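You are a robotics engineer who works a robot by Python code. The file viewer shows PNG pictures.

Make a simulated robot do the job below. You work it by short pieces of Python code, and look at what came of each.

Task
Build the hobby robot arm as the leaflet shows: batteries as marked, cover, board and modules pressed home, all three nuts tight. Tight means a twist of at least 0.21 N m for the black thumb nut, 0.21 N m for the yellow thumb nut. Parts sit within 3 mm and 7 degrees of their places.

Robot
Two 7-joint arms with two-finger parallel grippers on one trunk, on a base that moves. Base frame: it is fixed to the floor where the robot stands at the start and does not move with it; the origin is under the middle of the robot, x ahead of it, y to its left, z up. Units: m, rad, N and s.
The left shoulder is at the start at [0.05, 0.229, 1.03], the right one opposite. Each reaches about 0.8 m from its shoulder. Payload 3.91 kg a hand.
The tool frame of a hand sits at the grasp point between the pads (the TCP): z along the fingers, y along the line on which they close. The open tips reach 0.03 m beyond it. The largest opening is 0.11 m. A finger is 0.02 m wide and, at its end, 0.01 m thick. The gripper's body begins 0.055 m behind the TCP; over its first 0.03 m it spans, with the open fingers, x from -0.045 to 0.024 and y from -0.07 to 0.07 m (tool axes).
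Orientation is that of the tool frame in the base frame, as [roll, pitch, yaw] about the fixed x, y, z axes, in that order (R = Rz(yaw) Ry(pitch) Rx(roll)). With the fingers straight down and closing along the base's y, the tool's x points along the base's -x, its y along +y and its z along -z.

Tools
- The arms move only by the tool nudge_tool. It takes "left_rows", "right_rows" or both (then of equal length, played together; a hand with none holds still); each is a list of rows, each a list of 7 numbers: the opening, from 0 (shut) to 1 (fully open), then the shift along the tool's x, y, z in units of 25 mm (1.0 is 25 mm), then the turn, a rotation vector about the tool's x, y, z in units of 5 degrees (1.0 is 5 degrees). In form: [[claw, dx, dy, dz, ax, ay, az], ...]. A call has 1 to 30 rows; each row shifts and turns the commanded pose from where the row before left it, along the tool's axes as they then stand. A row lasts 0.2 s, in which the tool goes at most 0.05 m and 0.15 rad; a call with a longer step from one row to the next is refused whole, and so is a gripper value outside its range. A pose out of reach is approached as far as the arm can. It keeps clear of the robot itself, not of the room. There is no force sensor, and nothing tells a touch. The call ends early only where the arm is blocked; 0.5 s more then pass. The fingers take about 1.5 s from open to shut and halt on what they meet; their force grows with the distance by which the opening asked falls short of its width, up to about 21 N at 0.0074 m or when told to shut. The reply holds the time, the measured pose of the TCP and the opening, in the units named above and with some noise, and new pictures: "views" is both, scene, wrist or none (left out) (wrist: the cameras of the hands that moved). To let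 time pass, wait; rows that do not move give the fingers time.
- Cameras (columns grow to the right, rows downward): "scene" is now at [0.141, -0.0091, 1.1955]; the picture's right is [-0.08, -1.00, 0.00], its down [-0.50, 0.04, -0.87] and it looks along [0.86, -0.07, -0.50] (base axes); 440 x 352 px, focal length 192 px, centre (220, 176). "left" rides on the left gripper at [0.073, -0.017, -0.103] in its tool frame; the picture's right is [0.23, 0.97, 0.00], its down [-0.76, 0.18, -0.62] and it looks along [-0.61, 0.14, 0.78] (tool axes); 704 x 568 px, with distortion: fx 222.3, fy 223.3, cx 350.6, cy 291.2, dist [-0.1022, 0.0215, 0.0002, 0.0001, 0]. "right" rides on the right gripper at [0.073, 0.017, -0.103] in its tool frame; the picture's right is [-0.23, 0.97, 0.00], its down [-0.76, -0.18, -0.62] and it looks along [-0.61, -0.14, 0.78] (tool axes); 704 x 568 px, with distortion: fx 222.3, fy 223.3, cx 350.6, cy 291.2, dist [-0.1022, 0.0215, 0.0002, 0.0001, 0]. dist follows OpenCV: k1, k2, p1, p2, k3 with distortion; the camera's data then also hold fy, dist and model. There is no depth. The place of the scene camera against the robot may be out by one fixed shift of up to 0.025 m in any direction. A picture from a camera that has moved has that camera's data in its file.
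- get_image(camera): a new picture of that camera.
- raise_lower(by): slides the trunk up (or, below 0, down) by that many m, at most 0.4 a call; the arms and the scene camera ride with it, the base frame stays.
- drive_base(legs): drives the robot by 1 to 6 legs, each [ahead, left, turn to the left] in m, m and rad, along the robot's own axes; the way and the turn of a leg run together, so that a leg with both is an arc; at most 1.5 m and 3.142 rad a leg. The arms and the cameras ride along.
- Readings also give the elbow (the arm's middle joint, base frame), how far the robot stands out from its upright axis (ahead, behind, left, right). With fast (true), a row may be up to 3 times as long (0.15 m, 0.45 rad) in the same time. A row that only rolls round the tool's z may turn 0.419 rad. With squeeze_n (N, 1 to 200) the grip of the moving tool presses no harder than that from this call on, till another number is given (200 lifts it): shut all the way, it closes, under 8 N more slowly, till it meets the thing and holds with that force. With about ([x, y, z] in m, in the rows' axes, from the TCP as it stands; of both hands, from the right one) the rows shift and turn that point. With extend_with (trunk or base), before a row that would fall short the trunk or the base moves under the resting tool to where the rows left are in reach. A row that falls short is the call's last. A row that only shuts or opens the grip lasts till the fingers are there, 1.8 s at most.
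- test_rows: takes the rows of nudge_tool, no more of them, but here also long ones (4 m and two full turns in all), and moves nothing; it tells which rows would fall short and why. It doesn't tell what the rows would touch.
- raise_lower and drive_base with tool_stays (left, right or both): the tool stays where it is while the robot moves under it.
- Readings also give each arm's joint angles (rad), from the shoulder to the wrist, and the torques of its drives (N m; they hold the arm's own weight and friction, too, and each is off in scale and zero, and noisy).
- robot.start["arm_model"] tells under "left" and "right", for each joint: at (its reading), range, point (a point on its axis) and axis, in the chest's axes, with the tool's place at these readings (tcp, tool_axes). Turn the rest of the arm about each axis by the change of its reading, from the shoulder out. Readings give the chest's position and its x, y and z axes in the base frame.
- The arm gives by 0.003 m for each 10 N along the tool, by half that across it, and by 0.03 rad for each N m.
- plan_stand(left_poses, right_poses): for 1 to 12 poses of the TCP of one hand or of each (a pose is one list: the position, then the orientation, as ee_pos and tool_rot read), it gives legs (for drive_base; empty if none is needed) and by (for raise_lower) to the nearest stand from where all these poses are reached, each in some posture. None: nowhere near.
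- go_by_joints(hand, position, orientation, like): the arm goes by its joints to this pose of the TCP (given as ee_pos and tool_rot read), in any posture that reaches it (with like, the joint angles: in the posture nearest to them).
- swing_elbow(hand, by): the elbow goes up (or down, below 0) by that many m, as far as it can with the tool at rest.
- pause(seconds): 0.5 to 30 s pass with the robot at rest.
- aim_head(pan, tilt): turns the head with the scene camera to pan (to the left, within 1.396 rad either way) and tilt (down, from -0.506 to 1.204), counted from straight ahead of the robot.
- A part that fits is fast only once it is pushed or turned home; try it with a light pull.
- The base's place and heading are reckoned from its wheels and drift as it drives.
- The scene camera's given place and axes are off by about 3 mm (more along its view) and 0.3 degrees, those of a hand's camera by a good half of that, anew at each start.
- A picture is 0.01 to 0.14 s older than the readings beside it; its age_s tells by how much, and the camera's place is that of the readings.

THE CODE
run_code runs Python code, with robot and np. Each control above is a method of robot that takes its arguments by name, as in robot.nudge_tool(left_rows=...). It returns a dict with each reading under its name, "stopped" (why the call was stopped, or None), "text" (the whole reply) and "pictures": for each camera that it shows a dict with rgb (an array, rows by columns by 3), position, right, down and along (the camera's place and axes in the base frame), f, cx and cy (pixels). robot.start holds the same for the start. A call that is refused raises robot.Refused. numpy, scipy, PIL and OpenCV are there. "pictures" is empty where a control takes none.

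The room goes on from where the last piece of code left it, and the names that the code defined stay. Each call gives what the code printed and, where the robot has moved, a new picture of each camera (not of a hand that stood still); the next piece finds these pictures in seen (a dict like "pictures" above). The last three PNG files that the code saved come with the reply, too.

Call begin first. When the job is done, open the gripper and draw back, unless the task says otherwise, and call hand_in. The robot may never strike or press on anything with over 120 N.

Request:
begin()

```text
The code runs in /workdir/runs/start0.
t: 0.0
left_ee_pos: [0.5082, 0.2031, 1.0176]
left_tool_rot: [-3.14, -0.002, -3.139]
left_opening: 0.11
left_joint angles: [1.73, 0.609, -1.237, 1.405, 1.637, -2.011, 0.834]
left_joint torques: [14.59, -0.68, 5.76, -0.17, -0.05, 0.05, 0.07]
left_elbow: [0.3098, 0.3901, 1.0768]
right_ee_pos: [0.3147, -0.4746, 0.9616]
right_tool_rot: [-3.138, 0.001, -3.141]
right_opening: 0.1097
right_joint angles: [0.426, 2.005, -0.337, 1.93, 1.981, -1.545, 0.19]
right_joint torques: [4.15, 9.11, 6.13, -1.49, -0.11, -0.08, -0.02]
right_elbow: [0.0154, -0.5128, 1.1514]
trunk travel left (down, up): [-0.25, 0.253]
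robot x, y, heading: [0.0011, 0.0006, 0.001]
stands out: [0.556, 0.295, 0.462, 0.577]
chest position: [-0.0014, 0.0004, 1.0306]
chest axes: [[1.0, 0.0, 0.0], [0.0, 1.0, 0.0], [0.0, 0.0, 1.0]]
head pan, tilt: [-0.082, 0.524]
at 0 s; pictures: scene, right, left
```

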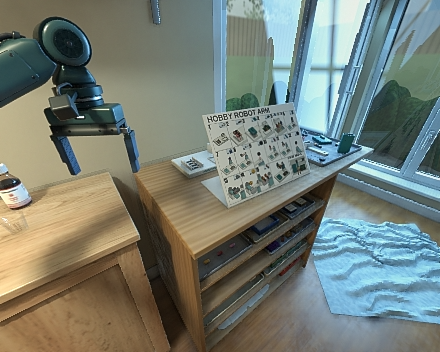

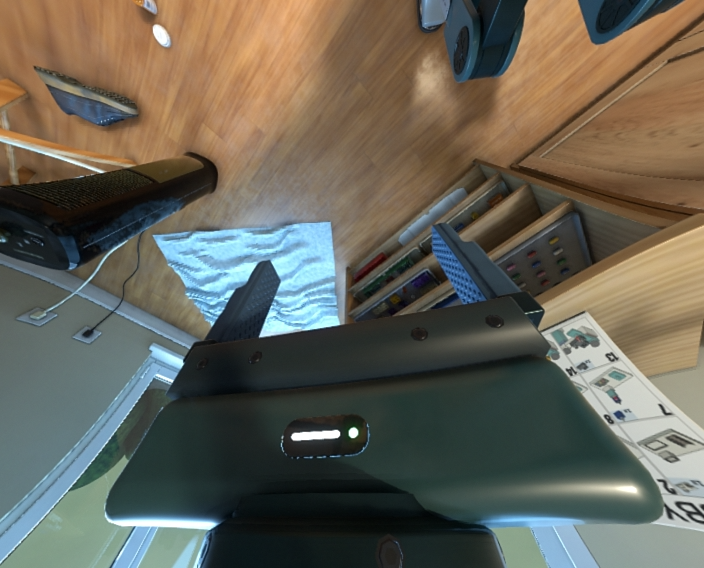

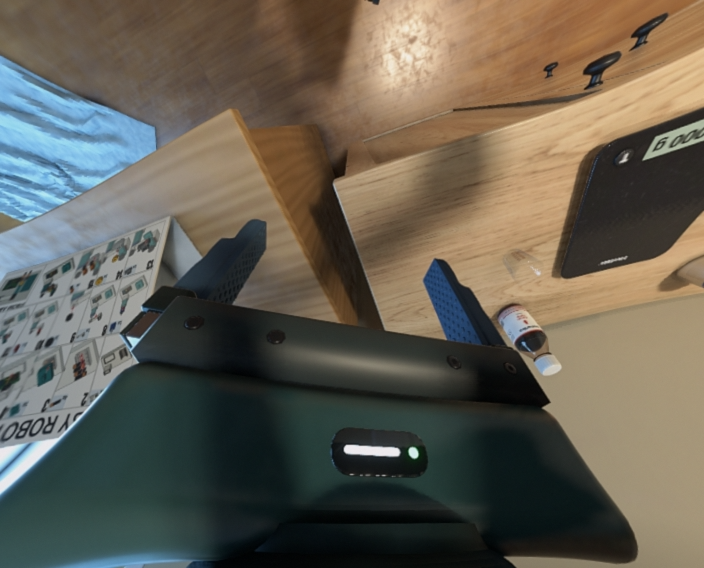

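```python
import json, os, time
from PIL import Image
s=robot.start
print(s.keys())
print(s['text'])
print(s['arm_model'])
for k,v in s['pictures'].items(): print(k,{a:b for a,b in v.items() if a!='rgb'})
def save(p,name,scale=1,crop=None):
    im=Image.fromarray(np.asarray(p['rgb'] if isinstance(p,dict) else p).astype(np.uint8))
    if crop: im=im.crop(crop)
    if scale!=1: im=im.resize((int(im.width*scale),int(im.height*scale)),Image.BICUBIC)
    im.save(name)
r=robot.aim_head(pan=-0.5,tilt=0.5)
save(r['pictures']['scene'],'a.png',3)
print(os.getcwd(), os.listdir('.'))
```

```text
dict_keys(['stopped', 'text', 't', 'left_ee_pos', 'left_tool_rot', 'left_opening', 'left_joint angles', 'left_joint torques', 'left_elbow', 'right_ee_pos', 'right_tool_rot', 'right_opening', 'right_joint angles', 'right_joint torques', 'right_elbow', 'trunk travel left (down, up)', 'robot x, y, heading', 'stands out', 'chest position', 'chest axes', 'head pan, tilt', 'pictures', 'arm_model'])
t: 0.0
left_ee_pos: [0.5082, 0.2031, 1.0176]
left_tool_rot: [-3.14, -0.002, -3.139]
left_opening: 0.11
left_joint angles: [1.73, 0.609, -1.237, 1.405, 1.637, -2.011, 0.834]
left_joint torques: [14.59, -0.68, 5.76, -0.17, -0.05, 0.05, 0.07]
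left_elbow: [0.3098, 0.3901, 1.0768]
right_ee_pos: [0.3147, -0.4746, 0.9616]
right_tool_rot: [-3.138, 0.001, -3.141]
right_opening: 0.1097
right_joint angles: [0.426, 2.005, -0.337, 1.93, 1.981, -1.545, 0.19]
right_joint torques: [4.15, 9.11, 6.13, -1.49, -0.11, -0.08, -0.02]
right_elbow: [0.0154, -0.5128, 1.1514]
trunk travel left (down, up): [-0.25, 0.253]
robot x, y, heading: [0.0011, 0.0006, 0.001]
stands out: [0.556, 0.295, 0.462, 0.577]
chest position: [-0.0014, 0.0004, 1.0306]
chest axes: [[1.0, 0.0, 0.0], [0.0, 1.0, 0.0], [0.0, 0.0, 1.0]]
head pan, tilt: [-0.082, 0.524]
{'left': {'at': [1.72997, 0.60964, -1.23674, 1.40586, 1.63764, -2.0101, 0.83444], 'range': [[-1.15192, 2.96706], [-0.40143, 2.56563], [-2.56563, 2.56563], [0.03491, 2.51327], [-2.86234, 2.86234], [-2.00713, 2.00713], [-3.00197, 3.00197]], 'point': [[0.05, 0.1646, 0.0], [0.05, 0.229, 0.0], [0.1253, 0.2822, 0.0121], [0.3106, 0.391, 0.0485], [0.3834, 0.3405, 0.0905], [0.5075, 0.2038, 0.1772], [0.5075, 0.2039, 0.1222]], 'axis': [[0.0, -1.0, 0.0], [-0.1585, 0.0, 0.9874], [-0.8095, -0.5726, -0.1299], [0.3351, -0.2688, -0.903], [-0.6085, 0.67, -0.4252], [-0.7401, -0.6725, -0.0004], [-0.0003, -0.0003, 1.0]], 'slides': [False, False, False, False, False, False, False], 'tcp': [0.5076, 0.2039, -0.0128], 'tool_axes': [[-1.0, -0.0011, -0.0003], [-0.0011, 1.0, 0.0003], [0.0003, 0.0003, -1.0]]}, 'right': {'at': [0.42499, 2.00573, -0.33685, 1.92999, 1.9813, -1.54427, 0.18972], 'range': [[-1.15192, 2.96706], [-0.40143, 2.56563], [-2.56563, 2.56563], [0.03491, 2.51327], [-2.86234, 2.86234], [-2.00713, 2.00713], [-3.00197, 3.00197]], 'point': [[0.05, -0.1646, 0.0], [0.05, -0.229, 0.0], [0.0338, -0.3133, 0.0357], [0.0158, -0.5129, 0.1213], [0.1137, -0.5128, 0.1268], [0.314, -0.4744, 0.1215], [0.314, -0.4744, 0.0665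]], 'axis': [[0.0, -1.0, 0.0], [-0.911, 0.0, -0.4123], [-0.1737, -0.9069, 0.3839], [-0.0519, 0.3977, 0.916], [0.9817, 0.1884, -0.0262], [0.1885, -0.9821, 0.0014], [0.0006, -0.0013, -1.0]], 'slides': [False, False, False, False, False, False, False], 'tcp': [0.3141, -0.4746, -0.0685], 'tool_axes': [[-1.0, 0.0001, -0.0006], [0.0001, 1.0, -0.0013], [0.0006, -0.0013, -1.0]]}}
scene {'position': array([ 0.141 , -0.0091,  1.1955]), 'right': array([-0.0813, -0.9967,  0.    ]), 'down': array([-0.4986,  0.0407, -0.8658]), 'along': array([ 0.863 , -0.0704, -0.5003]), 'f': 192.5, 'cx': 220.0, 'cy': 176.0, 'age_s': 0.018}
right {'position': array([ 0.2407, -0.4587,  1.0648]), 'right': array([ 0.227 ,  0.9739, -0.0011]), 'down': array([ 0.7621, -0.177 ,  0.6228]), 'along': array([ 0.6063, -0.1423, -0.7824]), 'f': 222.3, 'cx': 350.6, 'cy': 291.2, 'fy': 223.3, 'dist': array([-1.022e-01,  2.150e-02,  2.000e-04,  1.000e-04,  0.000e+00]), 'model': 'radial', 'age_s': 0.024}
left {'position': array([0.4343, 0.1863, 1.1201]), 'right': array([-2.270e-01,  9.739e-01,  4.000e-04]), 'down': array([0.7613, 0.1772, 0.6237]), 'along': array([ 0.6074,  0.1419, -0.7816]), 'f': 222.3, 'cx': 350.6, 'cy': 291.2, 'fy': 223.3, 'dist': array([-1.022e-01,  2.150e-02,  2.000e-04,  1.000e-04,  0.000e+00]), 'model': 'radial', 'age_s': 0.023}
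/workdir/runs/start0 ['now.json', '.link', '.new', 'a.png', '.mark', '.shown', 'printed.txt', 'pics']
at 1 s; pictures: scene, a.png
```

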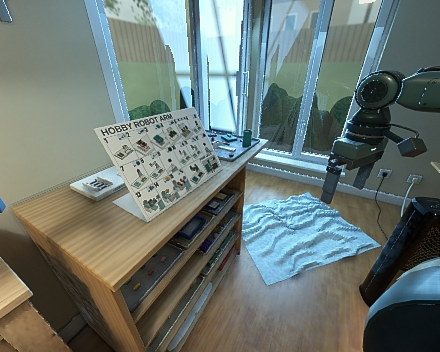

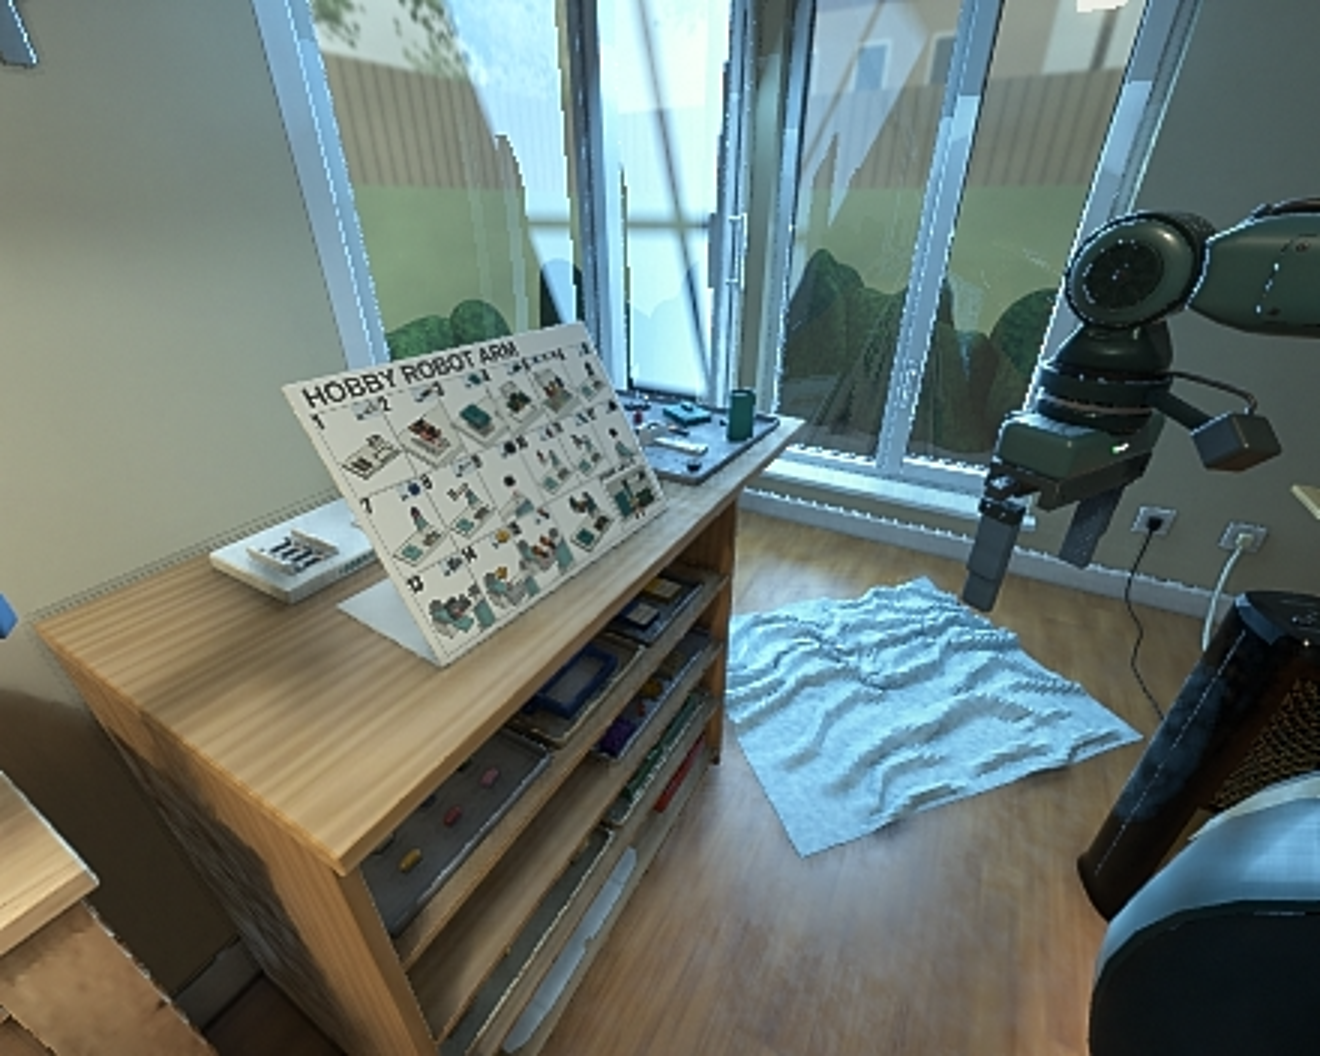

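```python
import cv2
from scipy.spatial.transform import Rotation as Rot
def undist(p,u,v):
    if 'dist' in p:
        K=np.array([[p['f'],0,p['cx']],[0,p['fy'],p['cy']],[0,0,1]])
        q=cv2.undistortPointsIter(np.array([[[u,v]]],float),K,np.array(p['dist'],float),None,None,(3,100,1e-9))[0,0]
        return q
    return np.array([(u-p['cx'])/p['f'],(v-p['cy'])/p['f']])
def ray(p,u,v):
    x,y=undist(p,u,v)
    d=np.array(p['right'])*x+np.array(p['down'])*y+np.array(p['along'])
    return np.array(p['position']),d/np.linalg.norm(d)
def onz(p,u,v,z):
    o,d=ray(p,u,v); return o+d*(z-o[2])/d[2]
def proj(p,X):
    X=np.atleast_2d(np.array(X,float))-np.array(p['position'])
    c=np.stack([X@p['right'],X@p['down'],X@p['along']],1)
    x=c[:,0]/c[:,2]; y=c[:,1]/c[:,2]
    if 'dist' in p:
        k1,k2,p1,p2,k3=p['dist']; r2=x*x+y*y
        f=1+k1*r2+k2*r2*r2+k3*r2**3
        x,y=x*f+2*p1*x*y+p2*(r2+2*x*x), y*f+p1*(r2+2*y*y)+2*p2*x*y
    return np.squeeze(np.stack([p['cx']+p['f']*x,p['cy']+p.get('fy',p['f'])*y],1))
def tri(obs):
    A=np.zeros((3,3));b=np.zeros(3);rs=[]
    for p,u,v in obs:
        o,d=ray(p,u,v);M=np.eye(3)-np.outer(d,d);A+=M;b+=M@o;rs.append((o,M))
    X=np.linalg.solve(A,b)
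    return X,[round(float(np.linalg.norm(M@(X-o))),4) for o,M in rs]
np.set_printoptions(precision=4,suppress=True,linewidth=150)
S0=robot.start['pictures']; S1=r['pictures']['scene']
print(tri([(S0['scene'],194,256),(S0['left'],232,108)]))
print(tri([(S0['scene'],136,173),(S1,12,209)]))
ims=[]
P={}
for pan,tilt in [(-1.39,0.7),(-0.7,1.0),(0.7,0.7),(1.39,0.7)]:
    r=robot.aim_head(pan=pan,tilt=tilt); P[(pan,tilt)]=r['pictures']['scene']; ims.append(r['pictures']['scene']['rgb'])
save(np.vstack([np.hstack(ims[:2]),np.hstack(ims[2:])]),'a.png',1.6)
```

```text
(array([0.4515, 0.0344, 0.7876]), [0.0069, 0.0069])
(array([0.7072, 0.2169, 0.8947]), [0.003, 0.003])
at 8 s; pictures: scene, a.png
```

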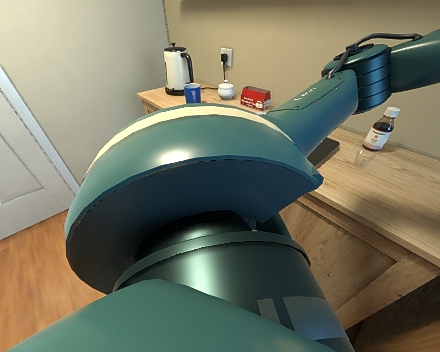

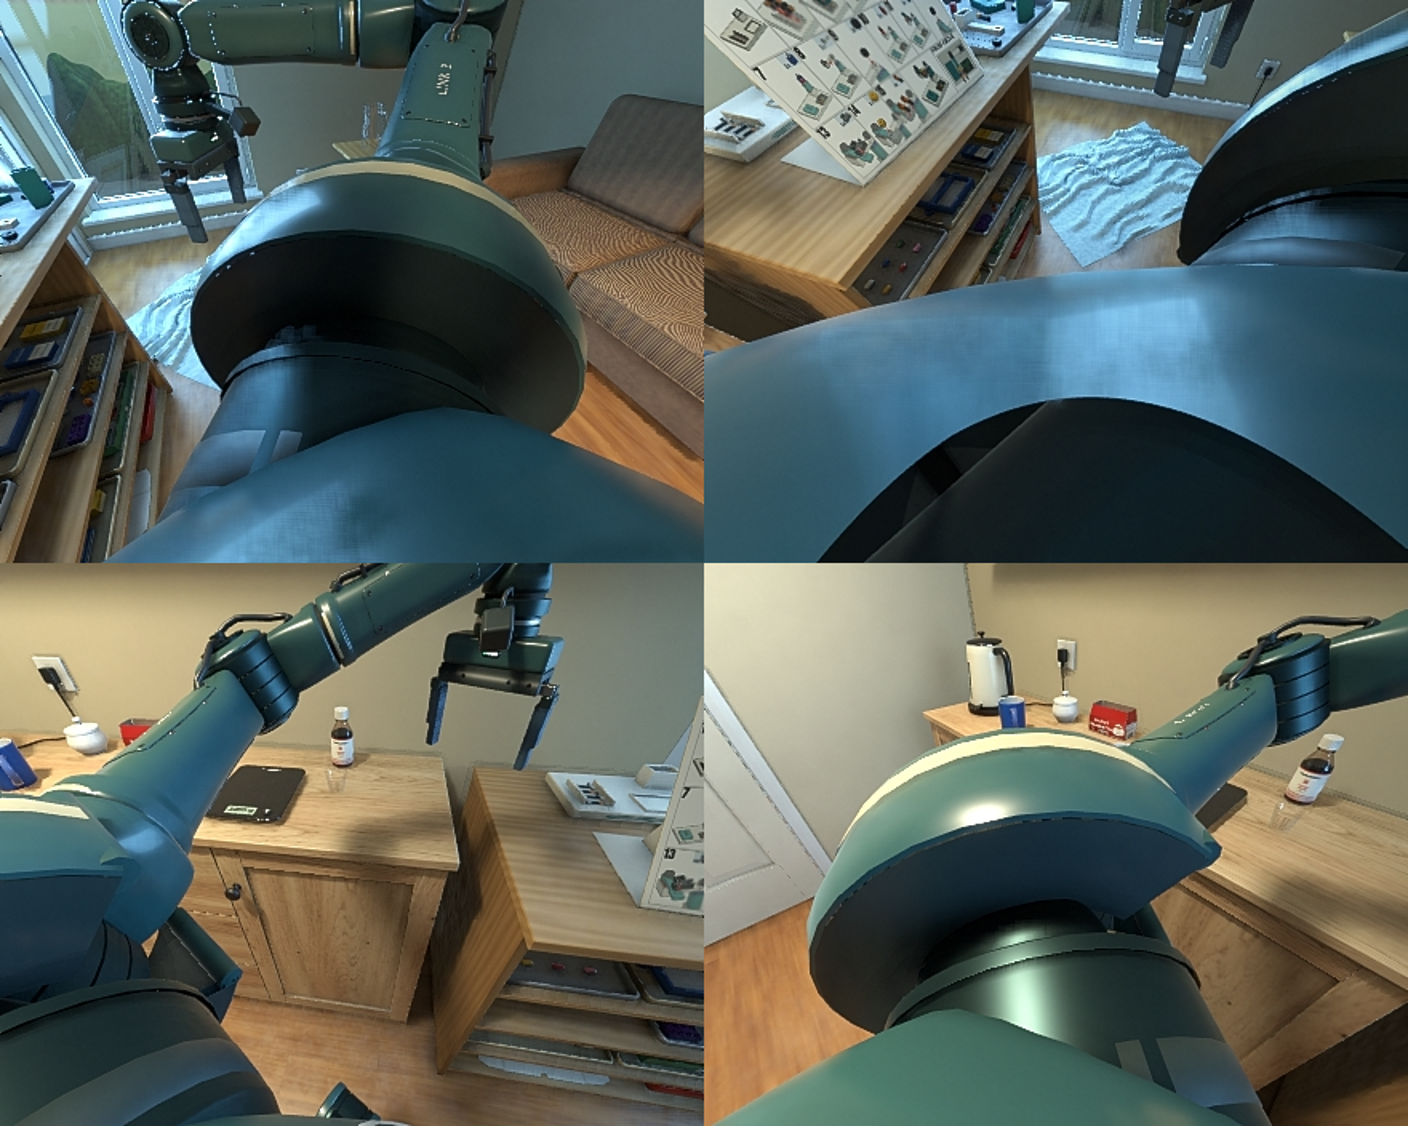

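```python
z=0.785
for n,(u,v) in dict(fl=(344,872),bl=(36,624),fr=(804,421),leafL=(443,668),leafR=(666,508)).items():
    print(n,onz(S1,u/3,v/3,z))
for n,(u,v) in dict(c1=(803,857),c2=(1142,737),c3=(922,577),c4=(730,612),leg=(718,766),heater=(1085,870),heater2=(1108,918),wall1=(740,510),wall2=(1150,610)).items():
    print(n,onz(S1,u/3,v/3,0))
R0=S0['right']
for n,(u,v) in dict(c1=(331,223),c2=(153,236),heater=(215,175),h2=(190,153),leg=(347,268),leg2=(478,160),wheel=(480,80),wheel2=(596,42)).items():
    print(n,onz(R0,u,v,0))
print(tri([(S0['scene'],372,150),(S1,804/3,421/3)]))
```

```text
fl [0.4503 0.0267 0.785 ]
bl [0.9324 0.3189 0.785 ]
fr [ 1.0753 -0.9419  0.785 ]
leafL [ 0.634  -0.0754  0.785 ]
leafR [ 0.8441 -0.4566  0.785 ]
c1 [ 0.6307 -0.6741  0.    ]
c2 [ 0.4537 -1.6613  0.    ]
c3 [ 1.2435 -1.7815  0.    ]
c4 [ 1.4102 -1.0278  0.    ]
leg [ 0.9082 -0.6438  0.    ]
heater [ 0.3285 -1.1691  0.    ]
heater2 [ 0.2544 -1.111   0.    ]
wall1 [ 2.0237 -1.5089 -0.    ]
wall2 [ 0.7278 -2.2985  0.    ]
c1 [ 0.624  -0.6493  0.    ]
c2 [ 0.4441 -1.6224  0.    ]
heater [ 0.2734 -1.0992  0.    ]
h2 [ 0.1617 -1.1597  0.    ]
leg [ 0.8985 -0.6343  0.    ]
leg2 [0.4817 0.0549 0.    ]
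wheel [0.2015 0.043  0.    ]
wheel2 [0.1942 0.4172 0.    ]
(array([ 1.1201, -0.9842,  0.7638]), [0.0015, 0.0015])
at 8 s; pictures: none, as the robot has not moved
```

```python
r=robot.raise_lower(by=0.22)
print(r['text'])
r=robot.drive_base(legs=[[-0.04,0,0],[0,0,0.574],[0,-0.5,0]])
print(r['text'])
r=robot.aim_head(pan=-0.2,tilt=0.75)
save(r['pictures']['scene'],'a.png',3)
```

```text
t: 10.9
left_ee_pos: [0.5077, 0.2044, 1.2365]
left_tool_rot: [-3.14, -0.002, -3.139]
left_opening: 0.11
left_joint angles: [1.733, 0.609, -1.239, 1.401, 1.639, -2.011, 0.833]
left_joint torques: [14.73, -1.23, 5.88, -0.61, -0.01, -0.03, 0.06]
left_elbow: [0.3139, 0.3887, 1.2988]
right_ee_pos: [0.3131, -0.475, 1.18]
right_tool_rot: [-3.138, 0.001, -3.141]
right_opening: 0.1097
right_joint angles: [0.426, 2.005, -0.333, 1.929, 1.981, -1.548, 0.19]
right_joint torques: [4.01, 9.71, 6.37, -2.0, -0.02, -0.16, -0.04]
right_elbow: [0.0158, -0.5137, 1.373]
trunk travel left (down, up): [-0.47, 0.033]
robot x, y, heading: [0.0011, 0.0006, 0.001]
stands out: [0.556, 0.295, 0.462, 0.577]
chest position: [-0.0004, -0.0, 1.2479]
chest axes: [[1.0, 0.0, -0.0001], [0.0, 1.0, 0.0], [0.0001, 0.0, 1.0]]
head pan, tilt: [1.388, 0.7]
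t: 17.7
left_ee_pos: [0.544, 0.0332, 1.2374]
left_tool_rot: [3.141, 0.001, -2.562]
left_opening: 0.11
left_joint angles: [1.735, 0.607, -1.239, 1.401, 1.641, -2.012, 0.833]
left_joint torques: [14.52, -0.42, 5.76, -0.32, -0.06, 0.03, 0.1]
left_elbow: [0.275, 0.0818, 1.2974]
right_ee_pos: [0.7539, -0.64, 1.1804]
right_tool_rot: [3.14, 0.001, -2.564]
right_opening: 0.1097
right_joint angles: [0.426, 2.005, -0.333, 1.929, 1.983, -1.548, 0.19]
right_joint torques: [4.02, 9.3, 6.14, -1.52, -0.13, -0.07, -0.01]
right_elbow: [0.5244, -0.8338, 1.3675]
trunk travel left (down, up): [-0.469, 0.034]
robot x, y, heading: [0.234, -0.4172, 0.573]
stands out: [0.556, 0.295, 0.461, 0.578]
chest position: [0.2311, -0.4152, 1.2476]
chest axes: [[0.8372, 0.5469, 0.0], [-0.5469, 0.8372, 0.0004], [0.0002, -0.0003, 1.0]]
head pan, tilt: [1.388, 0.7]
at 20 s; pictures: scene, right, left, a.png
```

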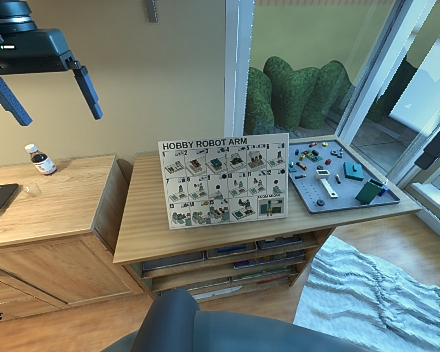

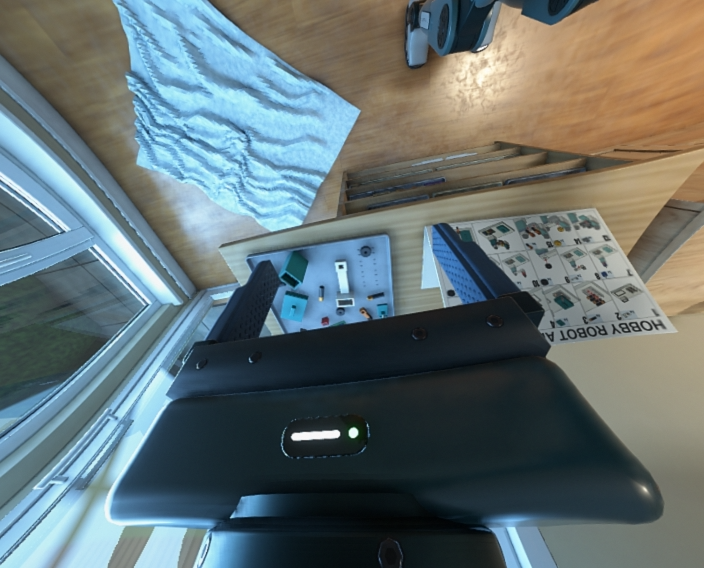

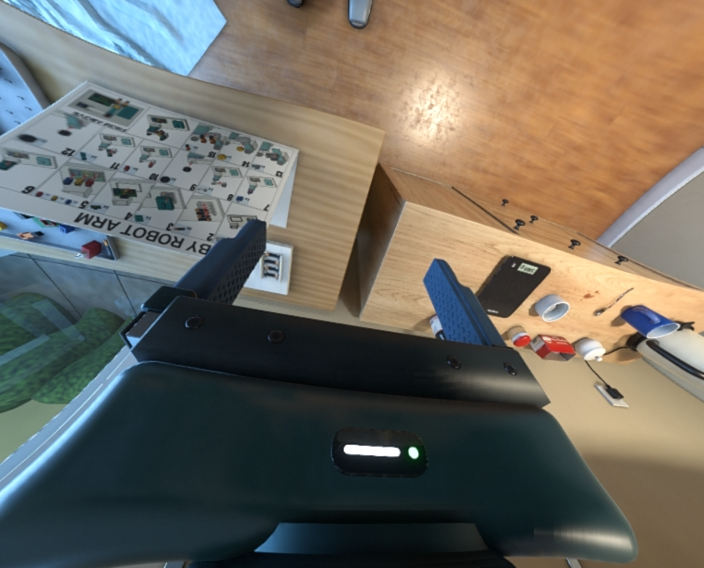

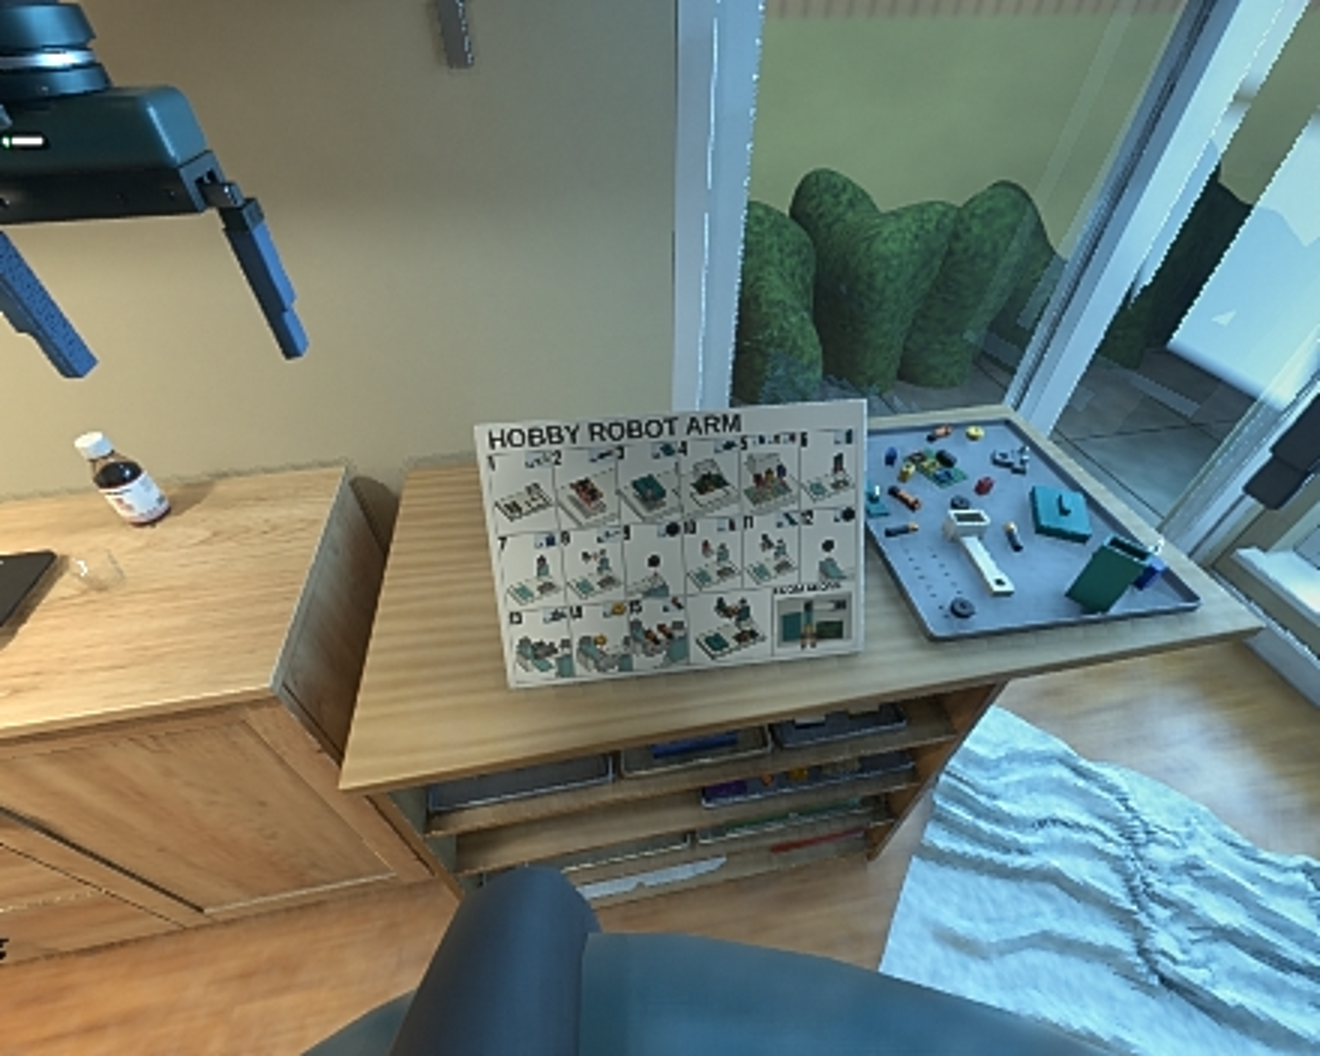

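```python
H0=0.574; O=np.array([0.45,0.027,0.0])
RT=Rot.from_euler('z',H0).as_matrix()
def toT(p): return (np.asarray(p,float)-O)@RT
def toB(p): return np.asarray(p,float)@RT.T+O
def camT(p):
    q=dict(p); q['position']=toT(p['position'])
    for k in('right','down','along'): q[k]=np.asarray(p[k])@RT
    return q
LAST={}
def upd(r):
    global LAST
    LAST=r
    if r.get('stopped'): print('STOPPED:',r['stopped'])
    return r
def pose(h,r=None):
    r=r or LAST
    return toT(r[h+'_ee_pos']), RT.T@Rot.from_euler('xyz',r[h+'_tool_rot']).as_matrix()
def pic(c):
    r=robot.get_image(camera=c)
    p=camT(r['pictures'][c]); p['r']={k:v for k,v in r.items() if k not in('pictures',)}
    return p
upd(r)
g=robot.get_image(camera='left'); print(g.keys()); print(g['text'])
Sc=pic('scene'); L=pic('left'); Rr=pic('right')
for n,a,b,c in [('TL',(474/3,423/3),None,(678,331)),('BL',(510/3,687/3),(298,150),(596,208)),('BR',(861/3,653/3),(85,81),None),('tableFL',(340/3,789/3),(384,131),None),('tableFR',(1263/3,628/3),None,(218,246))]:
    obs=[(Sc,*a)]+([(L,*b)] if b else [])+([(Rr,*c)] if c else [])
    print(n,tri(obs))
print(pose('left'),pose('right'),toT(LAST['chest position']))
```

```text
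dict_keys(['stopped', 'text', 'taken', 'pictures'])
taken
TL (array([ 0.2354, -0.1816,  1.054 ]), [0.0098, 0.0098])
BL (array([ 0.0883, -0.167 ,  0.7938]), [0.0085, 0.0062, 0.0037])
BR (array([ 0.0564, -0.5869,  0.7931]), [0.0068, 0.0068])
tableFL (array([0.0103, 0.0046, 0.7921]), [0.0038, 0.0038])
tableFR (array([-0.0244, -1.0591,  0.8317]), [0.0034, 0.0034])
(array([ 0.0823, -0.0453,  1.2373]), array([[-1.    , -0.0056,  0.001 ],
       [-0.0056,  1.    , -0.0016],
       [-0.001 , -0.0016, -1.    ]])) (array([-0.107 , -0.7245,  1.1806]), array([[-1.    , -0.0036,  0.001 ],
       [-0.0036,  1.    , -0.0006],
       [-0.001 , -0.0006, -1.    ]])) [-0.4239 -0.2519  1.2476]
at 20 s; pictures: none, as the robot has not moved
```

```python
GRIP={'left':1.0,'right':1.0}
def mkrows(p0,R0,p1,R1,g,vs=0.025,ws=0.12,n=None):
    rv=Rot.from_matrix(R0.T@R1).as_rotvec()
    if n is None: n=max(1,int(np.ceil(np.linalg.norm(p1-p0)/vs-1e-9)),int(np.ceil(np.linalg.norm(rv)/ws-1e-9)))
    rows=[];Rc=R0
    for i in range(n):
        d=Rc.T@((p1-p0)/n)
        rows.append([float(g)]+list(map(float,d/0.025))+list(map(float,rv/n/np.radians(5))))
        Rc=Rc@Rot.from_rotvec(rv/n).as_matrix()
    return rows
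def play(h,rows,**kw):
    for i in range(0,len(rows),30):
        r=upd(robot.nudge_tool(**{h+'_rows':rows[i:i+30]},**kw))
        if r['stopped']: break
    return r
def err(h,p,R):
    p0,R0=pose(h); return p0-p, Rot.from_matrix(R0@R.T).as_rotvec()
def move(h,p=None,R=None,vs=0.03,ws=0.12,quiet=False,**kw):
    p0,R0=pose(h)
    p=p0 if p is None else np.array(p,float); R=R0 if R is None else R
    r=play(h,mkrows(p0,R0,p,R,GRIP[h],vs,ws),**kw)
    e,w=err(h,p,R)
    if not quiet: print(h,'at',pose(h)[0],'err mm',np.round(e*1000,1),'deg',np.round(np.degrees(w),2))
    return r
def test(h,wps):
    p0,R0=pose(h); rows=[]
    for p,R in wps:
        p=np.array(p,float); rows+=mkrows(p0,R0,p,R,GRIP[h],n=1); p0,R0=p,R
    t=robot.test_rows(**{h+'_rows':rows}); return t['text']
RD=np.diag([-1.,1,-1])
def Rz(a): return Rot.from_euler('z',a,degrees=True).as_matrix()
def Ry(a): return Rot.from_euler('y',a,degrees=True).as_matrix()
def Rx(a): return Rot.from_euler('x',a,degrees=True).as_matrix()
def ori(yaw=0,pitch=0,roll=0):
    # pitch>0: fingers swing forward (away from the camera side)
    return Rz(yaw)@Ry(-pitch)@Rx(roll)@RD
print(ori(0,60))
print(test('right',[([-0.05,-0.5,1.15],ori(0,30)),([0.03,-0.42,1.08],ori(0,55))]))
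```

```text
[[-0.5    0.     0.866]
 [ 0.     1.     0.   ]
 [-0.866  0.    -0.5  ]]
every row is in reach
at 20 s; pictures: scene
```

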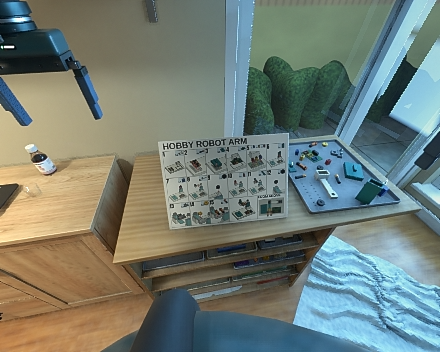

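```python
move('right',[-0.05,-0.5,1.15],ori(0,30))
move('right',[0.0,-0.40,1.06],ori(0,55))
A=pic('right')
save(np.rot90(A['rgb'],2),'a.png',2)
print(LAST['text'])
```

```text
right at [-0.0508 -0.5016  1.152 ] err mm [-0.8 -1.6  2. ] deg [0.13 0.21 0.05]
right at [-0.0387 -0.481   1.1308] err mm [-38.7 -81.   70.8] deg [ 0.13 19.53 -0.03]
t: 22.7
left_ee_pos: [0.5436, 0.0331, 1.2376]
left_tool_rot: [-3.14, 0.001, -2.562]
left_opening: 0.11
left_joint angles: [1.735, 0.607, -1.239, 1.4, 1.641, -2.012, 0.833]
left_joint torques: [14.39, -0.79, 5.75, -0.18, -0.06, 0.05, 0.07]
left_elbow: [0.275, 0.0818, 1.2974]
right_ee_pos: [0.6787, -0.3979, 1.1308]
right_tool_rot: [3.139, 0.619, -2.57]
right_opening: 0.1097
right_joint angles: [-0.384, 2.3, 0.428, 2.512, 1.204, -0.874, 1.592]
right_joint torques: [6.98, 3.55, 4.17, -1.65, -0.57, 0.02, -0.04]
right_elbow: [0.6039, -0.7134, 1.4409]
right hand out of reach, approached as far as the arm can: row 2 (row 2: joint 4 at its end (1 is at the shoulder); short by 0.027 m and 0.087 rad)
right joints allow a turn about the tool's z of: [1.571, -4.712]
trunk travel left (down, up): [-0.469, 0.034]
robot x, y, heading: [0.2338, -0.4171, 0.571]
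stands out: [0.555, 0.295, 0.461, 0.524]
chest position: [0.231, -0.4163, 1.2473]
chest axes: [[0.8373, 0.5468, 0.0005], [-0.5468, 0.8373, 0.0003], [-0.0002, -0.0005, 1.0]]
head pan, tilt: [-0.201, 0.752]
at 23 s; pictures: scene, right, a.png
```

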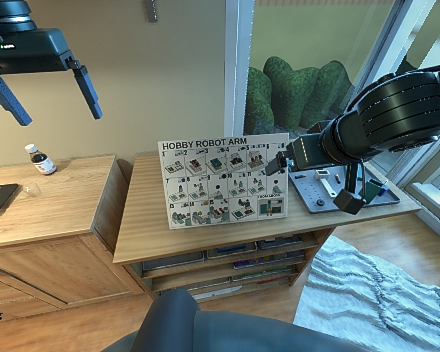

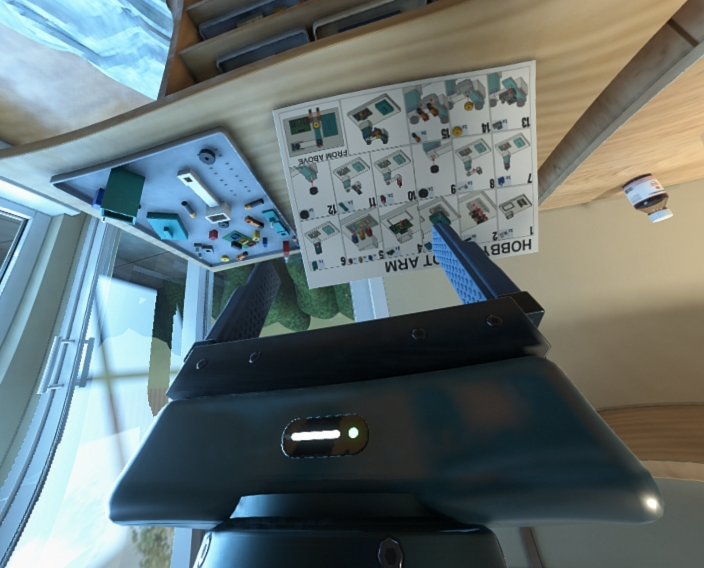

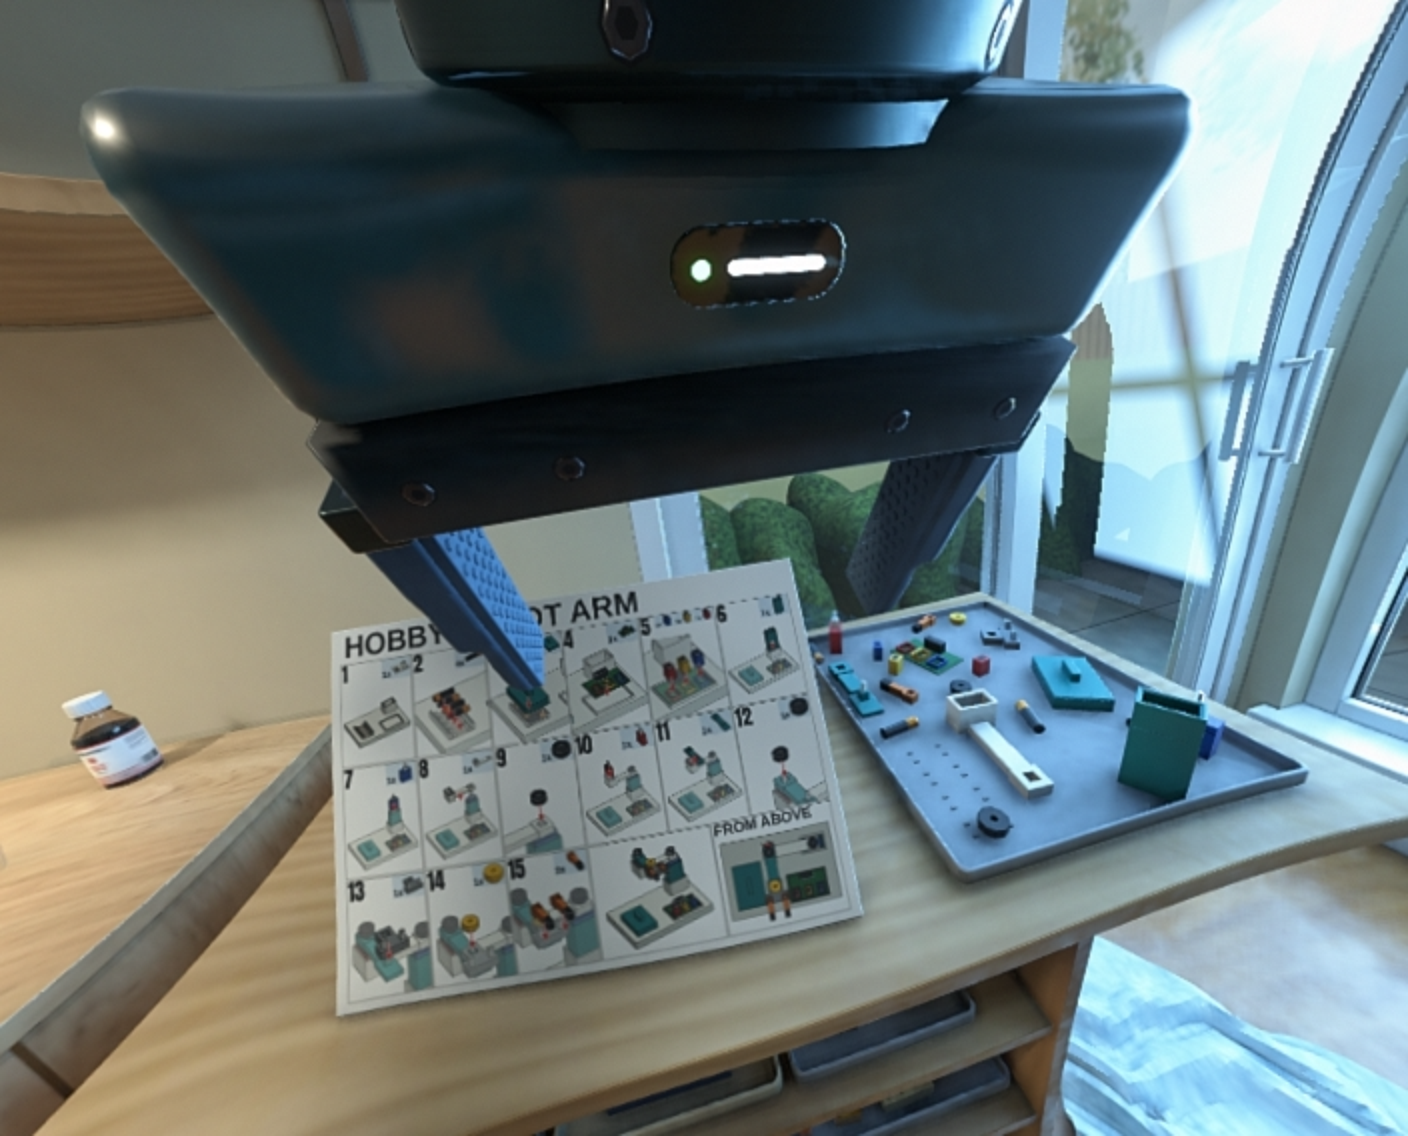

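```python
AM=robot.start['arm_model']
def fk(h,q,allp=False):
    m=AM[h]; R=np.eye(3); t=np.zeros(3); pts=[];axs=[]
    for i in range(7):
        a=np.array(m['axis'][i]); a=a/np.linalg.norm(a); p=np.array(m['point'][i])
        pts.append(R@p+t); axs.append(R@a)
        Ri=Rot.from_rotvec(a*(q[i]-m['at'][i])).as_matrix()
        t=t+R@(p-Ri@p); R=R@Ri
    P=R@np.array(m['tcp'])+t; Rt=R@np.array(m['tool_axes']).T
    return (P,Rt,np.array(pts),np.array(axs)) if allp else (P,Rt)
def chest(r=None):
    r=r or LAST
    return toT(r['chest position']), RT.T@np.array(r['chest axes']).T
def fkT(h,q=None,r=None):
    r=r or LAST; c,C=chest(r); q=r[h+'_joint angles'] if q is None else q
    P,R,pts,axs=fk(h,q,True); return c+C@P,C@R,c+pts@C.T,axs@C.T
print(fkT('right')[:3],pose('right'))
def upd(r):
    global LAST
    LAST=r
    if r.get('stopped'): print('STOPPED:',r['stopped'])
    for l in r['text'].split('\n'):
        if 'out of reach' in l or 'block' in l or 'short' in l: print('!!',l)
    return r
def bad(r): return bool(r['stopped']) or 'out of reach' in r['text']
def play(h,rows,**kw):
    for i in range(0,len(rows),30):
        r=upd(robot.nudge_tool(**{h+'_rows':rows[i:i+30]},**kw))
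        if bad(r): break
    return r
def unrot(u,v,s=2): return 703.5-u/s, 567.5-v/s
print('TL',tri([(A,*unrot(332,632)),(Rr,678,331)]))
print('BL',tri([(A,*unrot(337,1016)),(Rr,596,208),(L,298,150)]))
print('BR',tri([(A,*unrot(863,916)),(L,85,81)]))
print('TR',tri([(A,*unrot(789,558)),(Sc,866/3,399/3)]))
```

```text
(array([-0.0393, -0.4812,  1.1303]), array([[-0.8141,  0.0007,  0.5808],
       [ 0.0015,  1.    ,  0.001 ],
       [-0.5808,  0.0017, -0.814 ]]), array([[-0.3739, -0.4177,  1.2473],
       [-0.3736, -0.4821,  1.2473],
       [-0.3501, -0.5513,  1.3047],
       [-0.2761, -0.7074,  1.4377],
       [-0.223 , -0.6379,  1.3931],
       [-0.1496, -0.4813,  1.285 ],
       [-0.1177, -0.4813,  1.2401]])) (array([-0.0387, -0.481 ,  1.1308]), array([[-0.8145,  0.0009,  0.5802],
       [ 0.002 ,  1.    ,  0.0012],
       [-0.5802,  0.0021, -0.8145]]))
TL (array([ 0.2319, -0.179 ,  1.0449]), [0.0003, 0.0003])
BL (array([ 0.0867, -0.164 ,  0.7872]), [0.0013, 0.001, 0.0016])
BR (array([ 0.0523, -0.5782,  0.7928]), [0.0007, 0.0007])
TR (array([ 0.2259, -0.6052,  1.0429]), [0.0096, 0.0096])
at 23 s; pictures: none, as the robot has not moved
```

```python
LBL=np.array([0.0867,-0.164,0.789]);LBR=np.array([0.0523,-0.5782,0.791]);LTL=np.array([0.2319,-0.179,1.0449])
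lx=(LBR-LBL)/np.linalg.norm(LBR-LBL); ly=LTL-LBL; ly-=lx*(ly@lx); ly/=np.linalg.norm(ly); ln=np.cross(lx,ly)
print(lx,ly,ln)
def rect(p,o,ex,ey,w,h,ppm):
    # o: top-left corner, ex right, ey down
    U,V=np.meshgrid((np.arange(int(w*ppm))+.5)/ppm,(np.arange(int(h*ppm))+.5)/ppm)
    X=o+U[...,None]*ex+V[...,None]*ey
    uv=proj(p,X.reshape(-1,3)).reshape(U.shape+(2,)).astype(np.float32)
    return cv2.remap(np.asarray(p['rgb']),uv[...,0],uv[...,1],cv2.INTER_LANCZOS4)
RL=np.stack([-ly,-lx,-ln],1); print(np.linalg.det(RL),RL)
def leafview(a,b,d=0.165):
    cam=LBL+lx*a+ly*b+ln*d
    return cam-RL@np.array([0.073,0.017,-0.103])
print(leafview(0.35,0.19))
move('right',[0.02,-0.5,1.08],ori(0,36))
move('right',leafview(0.35,0.19,0.2),RL)
r=move('right',leafview(0.35,0.185),RL)
B=pic('right'); LV={(0.35,0.185):B}
save(rect(B,LBL+lx*0.25+ly*0.28,lx,-ly,0.18,0.13,7000),'a.png')
```

```text
[-0.0828 -0.9966  0.0048] [ 0.4941 -0.0368  0.8686] [-0.8655  0.0743  0.4954]
1.0 [[-0.4941  0.0828  0.8655]
 [ 0.0368  0.9966 -0.0743]
 [-0.8686 -0.0048 -0.4954]]
[ 0.1326 -0.5348  1.0499]
right at [ 0.0205 -0.4983  1.0803] err mm [0.5 1.7 0.3] deg [ 0.03  0.3  -0.  ]
right at [ 0.1013 -0.5327  1.0686] err mm [-1.  -0.5  1.3] deg [-0.05 -0.32  0.24]
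right at [ 0.1305 -0.5338  1.0446] err mm [ 0.4  0.8 -1. ] deg [ 0.04  0.14 -0.29]
at 26 s; pictures: scene, right, a.png
```

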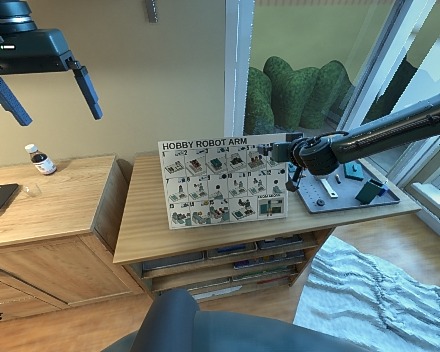

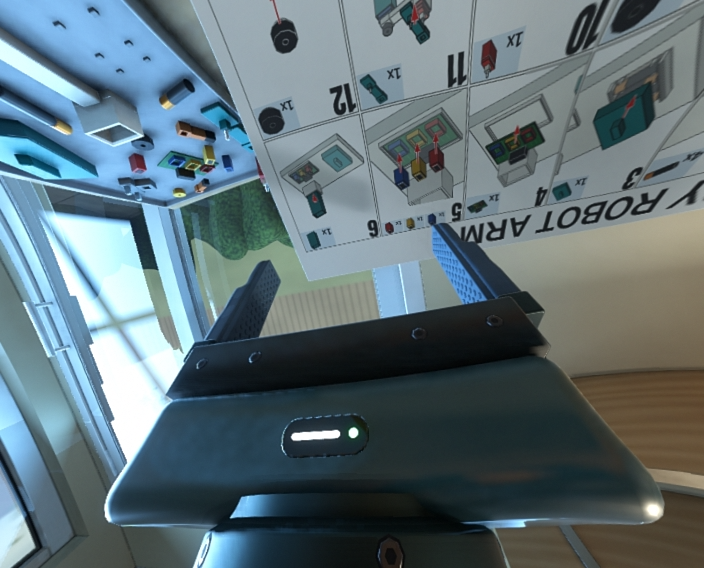

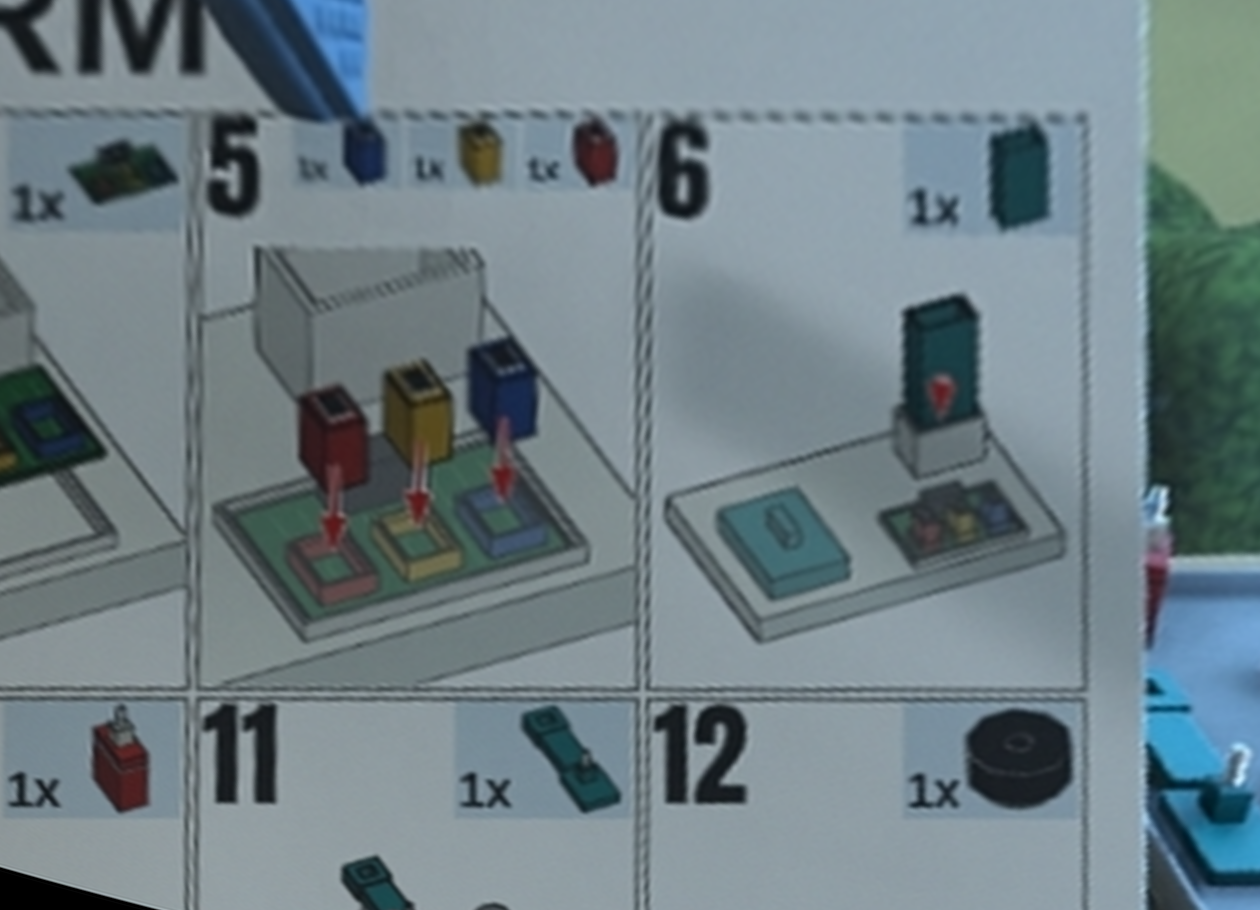

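```python
for a,b in [(0.21,0.21),(0.08,0.21),(0.08,0.13),(0.21,0.13),(0.34,0.13),(0.34,0.05),(0.24,0.05),(0.16,0.05),(0.08,0.05)]:
    r=move('right',leafview(a,b,0.16),RL)
    if bad(r): break
    robot.pause(seconds=0.5)
    ps=[pic('right') for i in range(3)]
    p=dict(ps[0]); p['rgb']=np.mean([x['rgb'] for x in ps],0).astype(np.uint8); LV[(a,b)]=p
def lv(k,a0,a1,b0,b1,name,ppm=10000):
    im=rect(LV[k],LBL+lx*a0+ly*b1,lx,-ly,a1-a0,b1-b0,ppm).astype(float)
    im=np.clip(im*235/np.percentile(im.reshape(-1,3),90,axis=0),0,255)
    save(im,name)
lv((0.08,0.21),0.01,0.15,0.175,0.27,'a.png')
lv((0.21,0.21),0.14,0.28,0.175,0.27,'b.png')
lv((0.08,0.13),0.01,0.15,0.093,0.188,'c.png')
```

```text
!! right hand out of reach, approached as far as the arm can: row 4 (row 4: joint 1, 2 at its end (1 is at the shoulder); short by 0.02 m and 0.0 rad)
right at [ 0.1489 -0.4446  1.0569] err mm [ -9.5 -48.2  -7.3] deg [-0.01  0.26  0.13]
Traceback (most recent call last):
  File "code10", line 12, in <module>
    lv((0.08,0.21),0.01,0.15,0.175,0.27,'a.png')
    ~~^^^^^^^^^^^^^^^^^^^^^^^^^^^^^^^^^^^^^^^^^^
  File "code10", line 9, in lv
    im=rect(LV[k],LBL+lx*a0+ly*b1,lx,-ly,a1-a0,b1-b0,ppm).astype(float)
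            ~~^^^
KeyError: (0.08, 0.21)
at 27 s; pictures: scene, right
```

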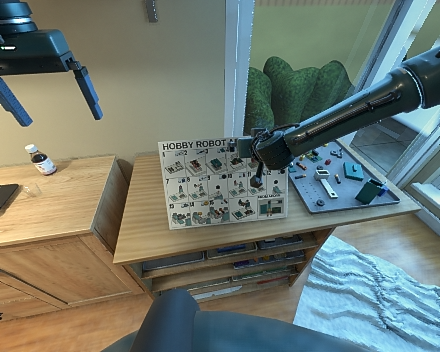

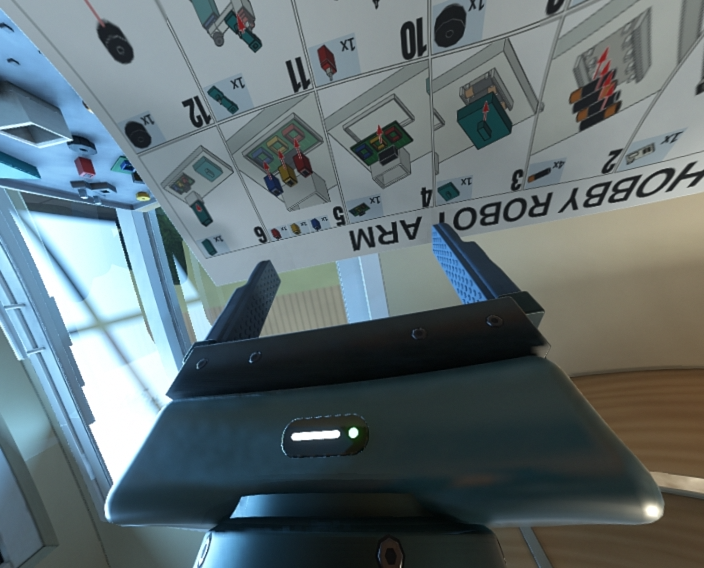

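```python
print(LAST['right_joint angles'],toT(LAST['right_elbow']))
p,R=pose('right')
move('right',p+ln*0.03,R)
r=upd(robot.swing_elbow(hand='right',by=-0.2))
print(LAST['right_joint angles'],toT(LAST['right_elbow']),pose('right')[0])
print(r['text'])
```

```text
[-1.159, 2.564, 0.709, 1.953, 0.393, -1.023, 2.101] [-0.1224 -0.6388  1.3442]
right at [ 0.1219 -0.4419  1.0745] err mm [-1.1  0.5  2.7] deg [ 0.06 -0.    0.1 ]
!! right hand out of reach, approached as far as the arm can: row 1
[-1.157, 2.478, 0.787, 2.075, 0.407, -1.117, 2.025] [-0.1352 -0.6557  1.3386] [ 0.1219 -0.4421  1.0743]
t: 28.4
left_ee_pos: [0.5441, 0.0331, 1.2383]
left_tool_rot: [-3.14, 0.001, -2.562]
left_opening: 0.11
left_joint angles: [1.735, 0.607, -1.239, 1.401, 1.641, -2.012, 0.833]
left_joint torques: [13.65, -0.47, 5.73, 0.09, -0.12, 0.11, 0.07]
left_elbow: [0.2793, 0.0824, 1.2985]
right_ee_pos: [0.7924, -0.2781, 1.0743]
right_tool_rot: [-3.131, 1.048, -2.638]
right_opening: 0.1097
right_joint angles: [-1.157, 2.478, 0.787, 2.075, 0.407, -1.117, 2.025]
right_joint torques: [11.24, 0.59, 5.95, -0.79, -0.9, -0.49, -0.03]
right_elbow: [0.6925, -0.597, 1.3386]
right hand out of reach, approached as far as the arm can: row 1
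trunk travel left (down, up): [-0.469, 0.034]
robot x, y, heading: [0.2339, -0.417, 0.571]
stands out: [0.581, 0.295, 0.462, 0.481]
chest position: [0.2313, -0.4153, 1.2485]
chest axes: [[0.8372, 0.5468, 0.0], [-0.5468, 0.8372, 0.0003], [0.0002, -0.0002, 1.0]]
head pan, tilt: [-0.199, 0.752]
at 28 s; pictures: scene, right
```

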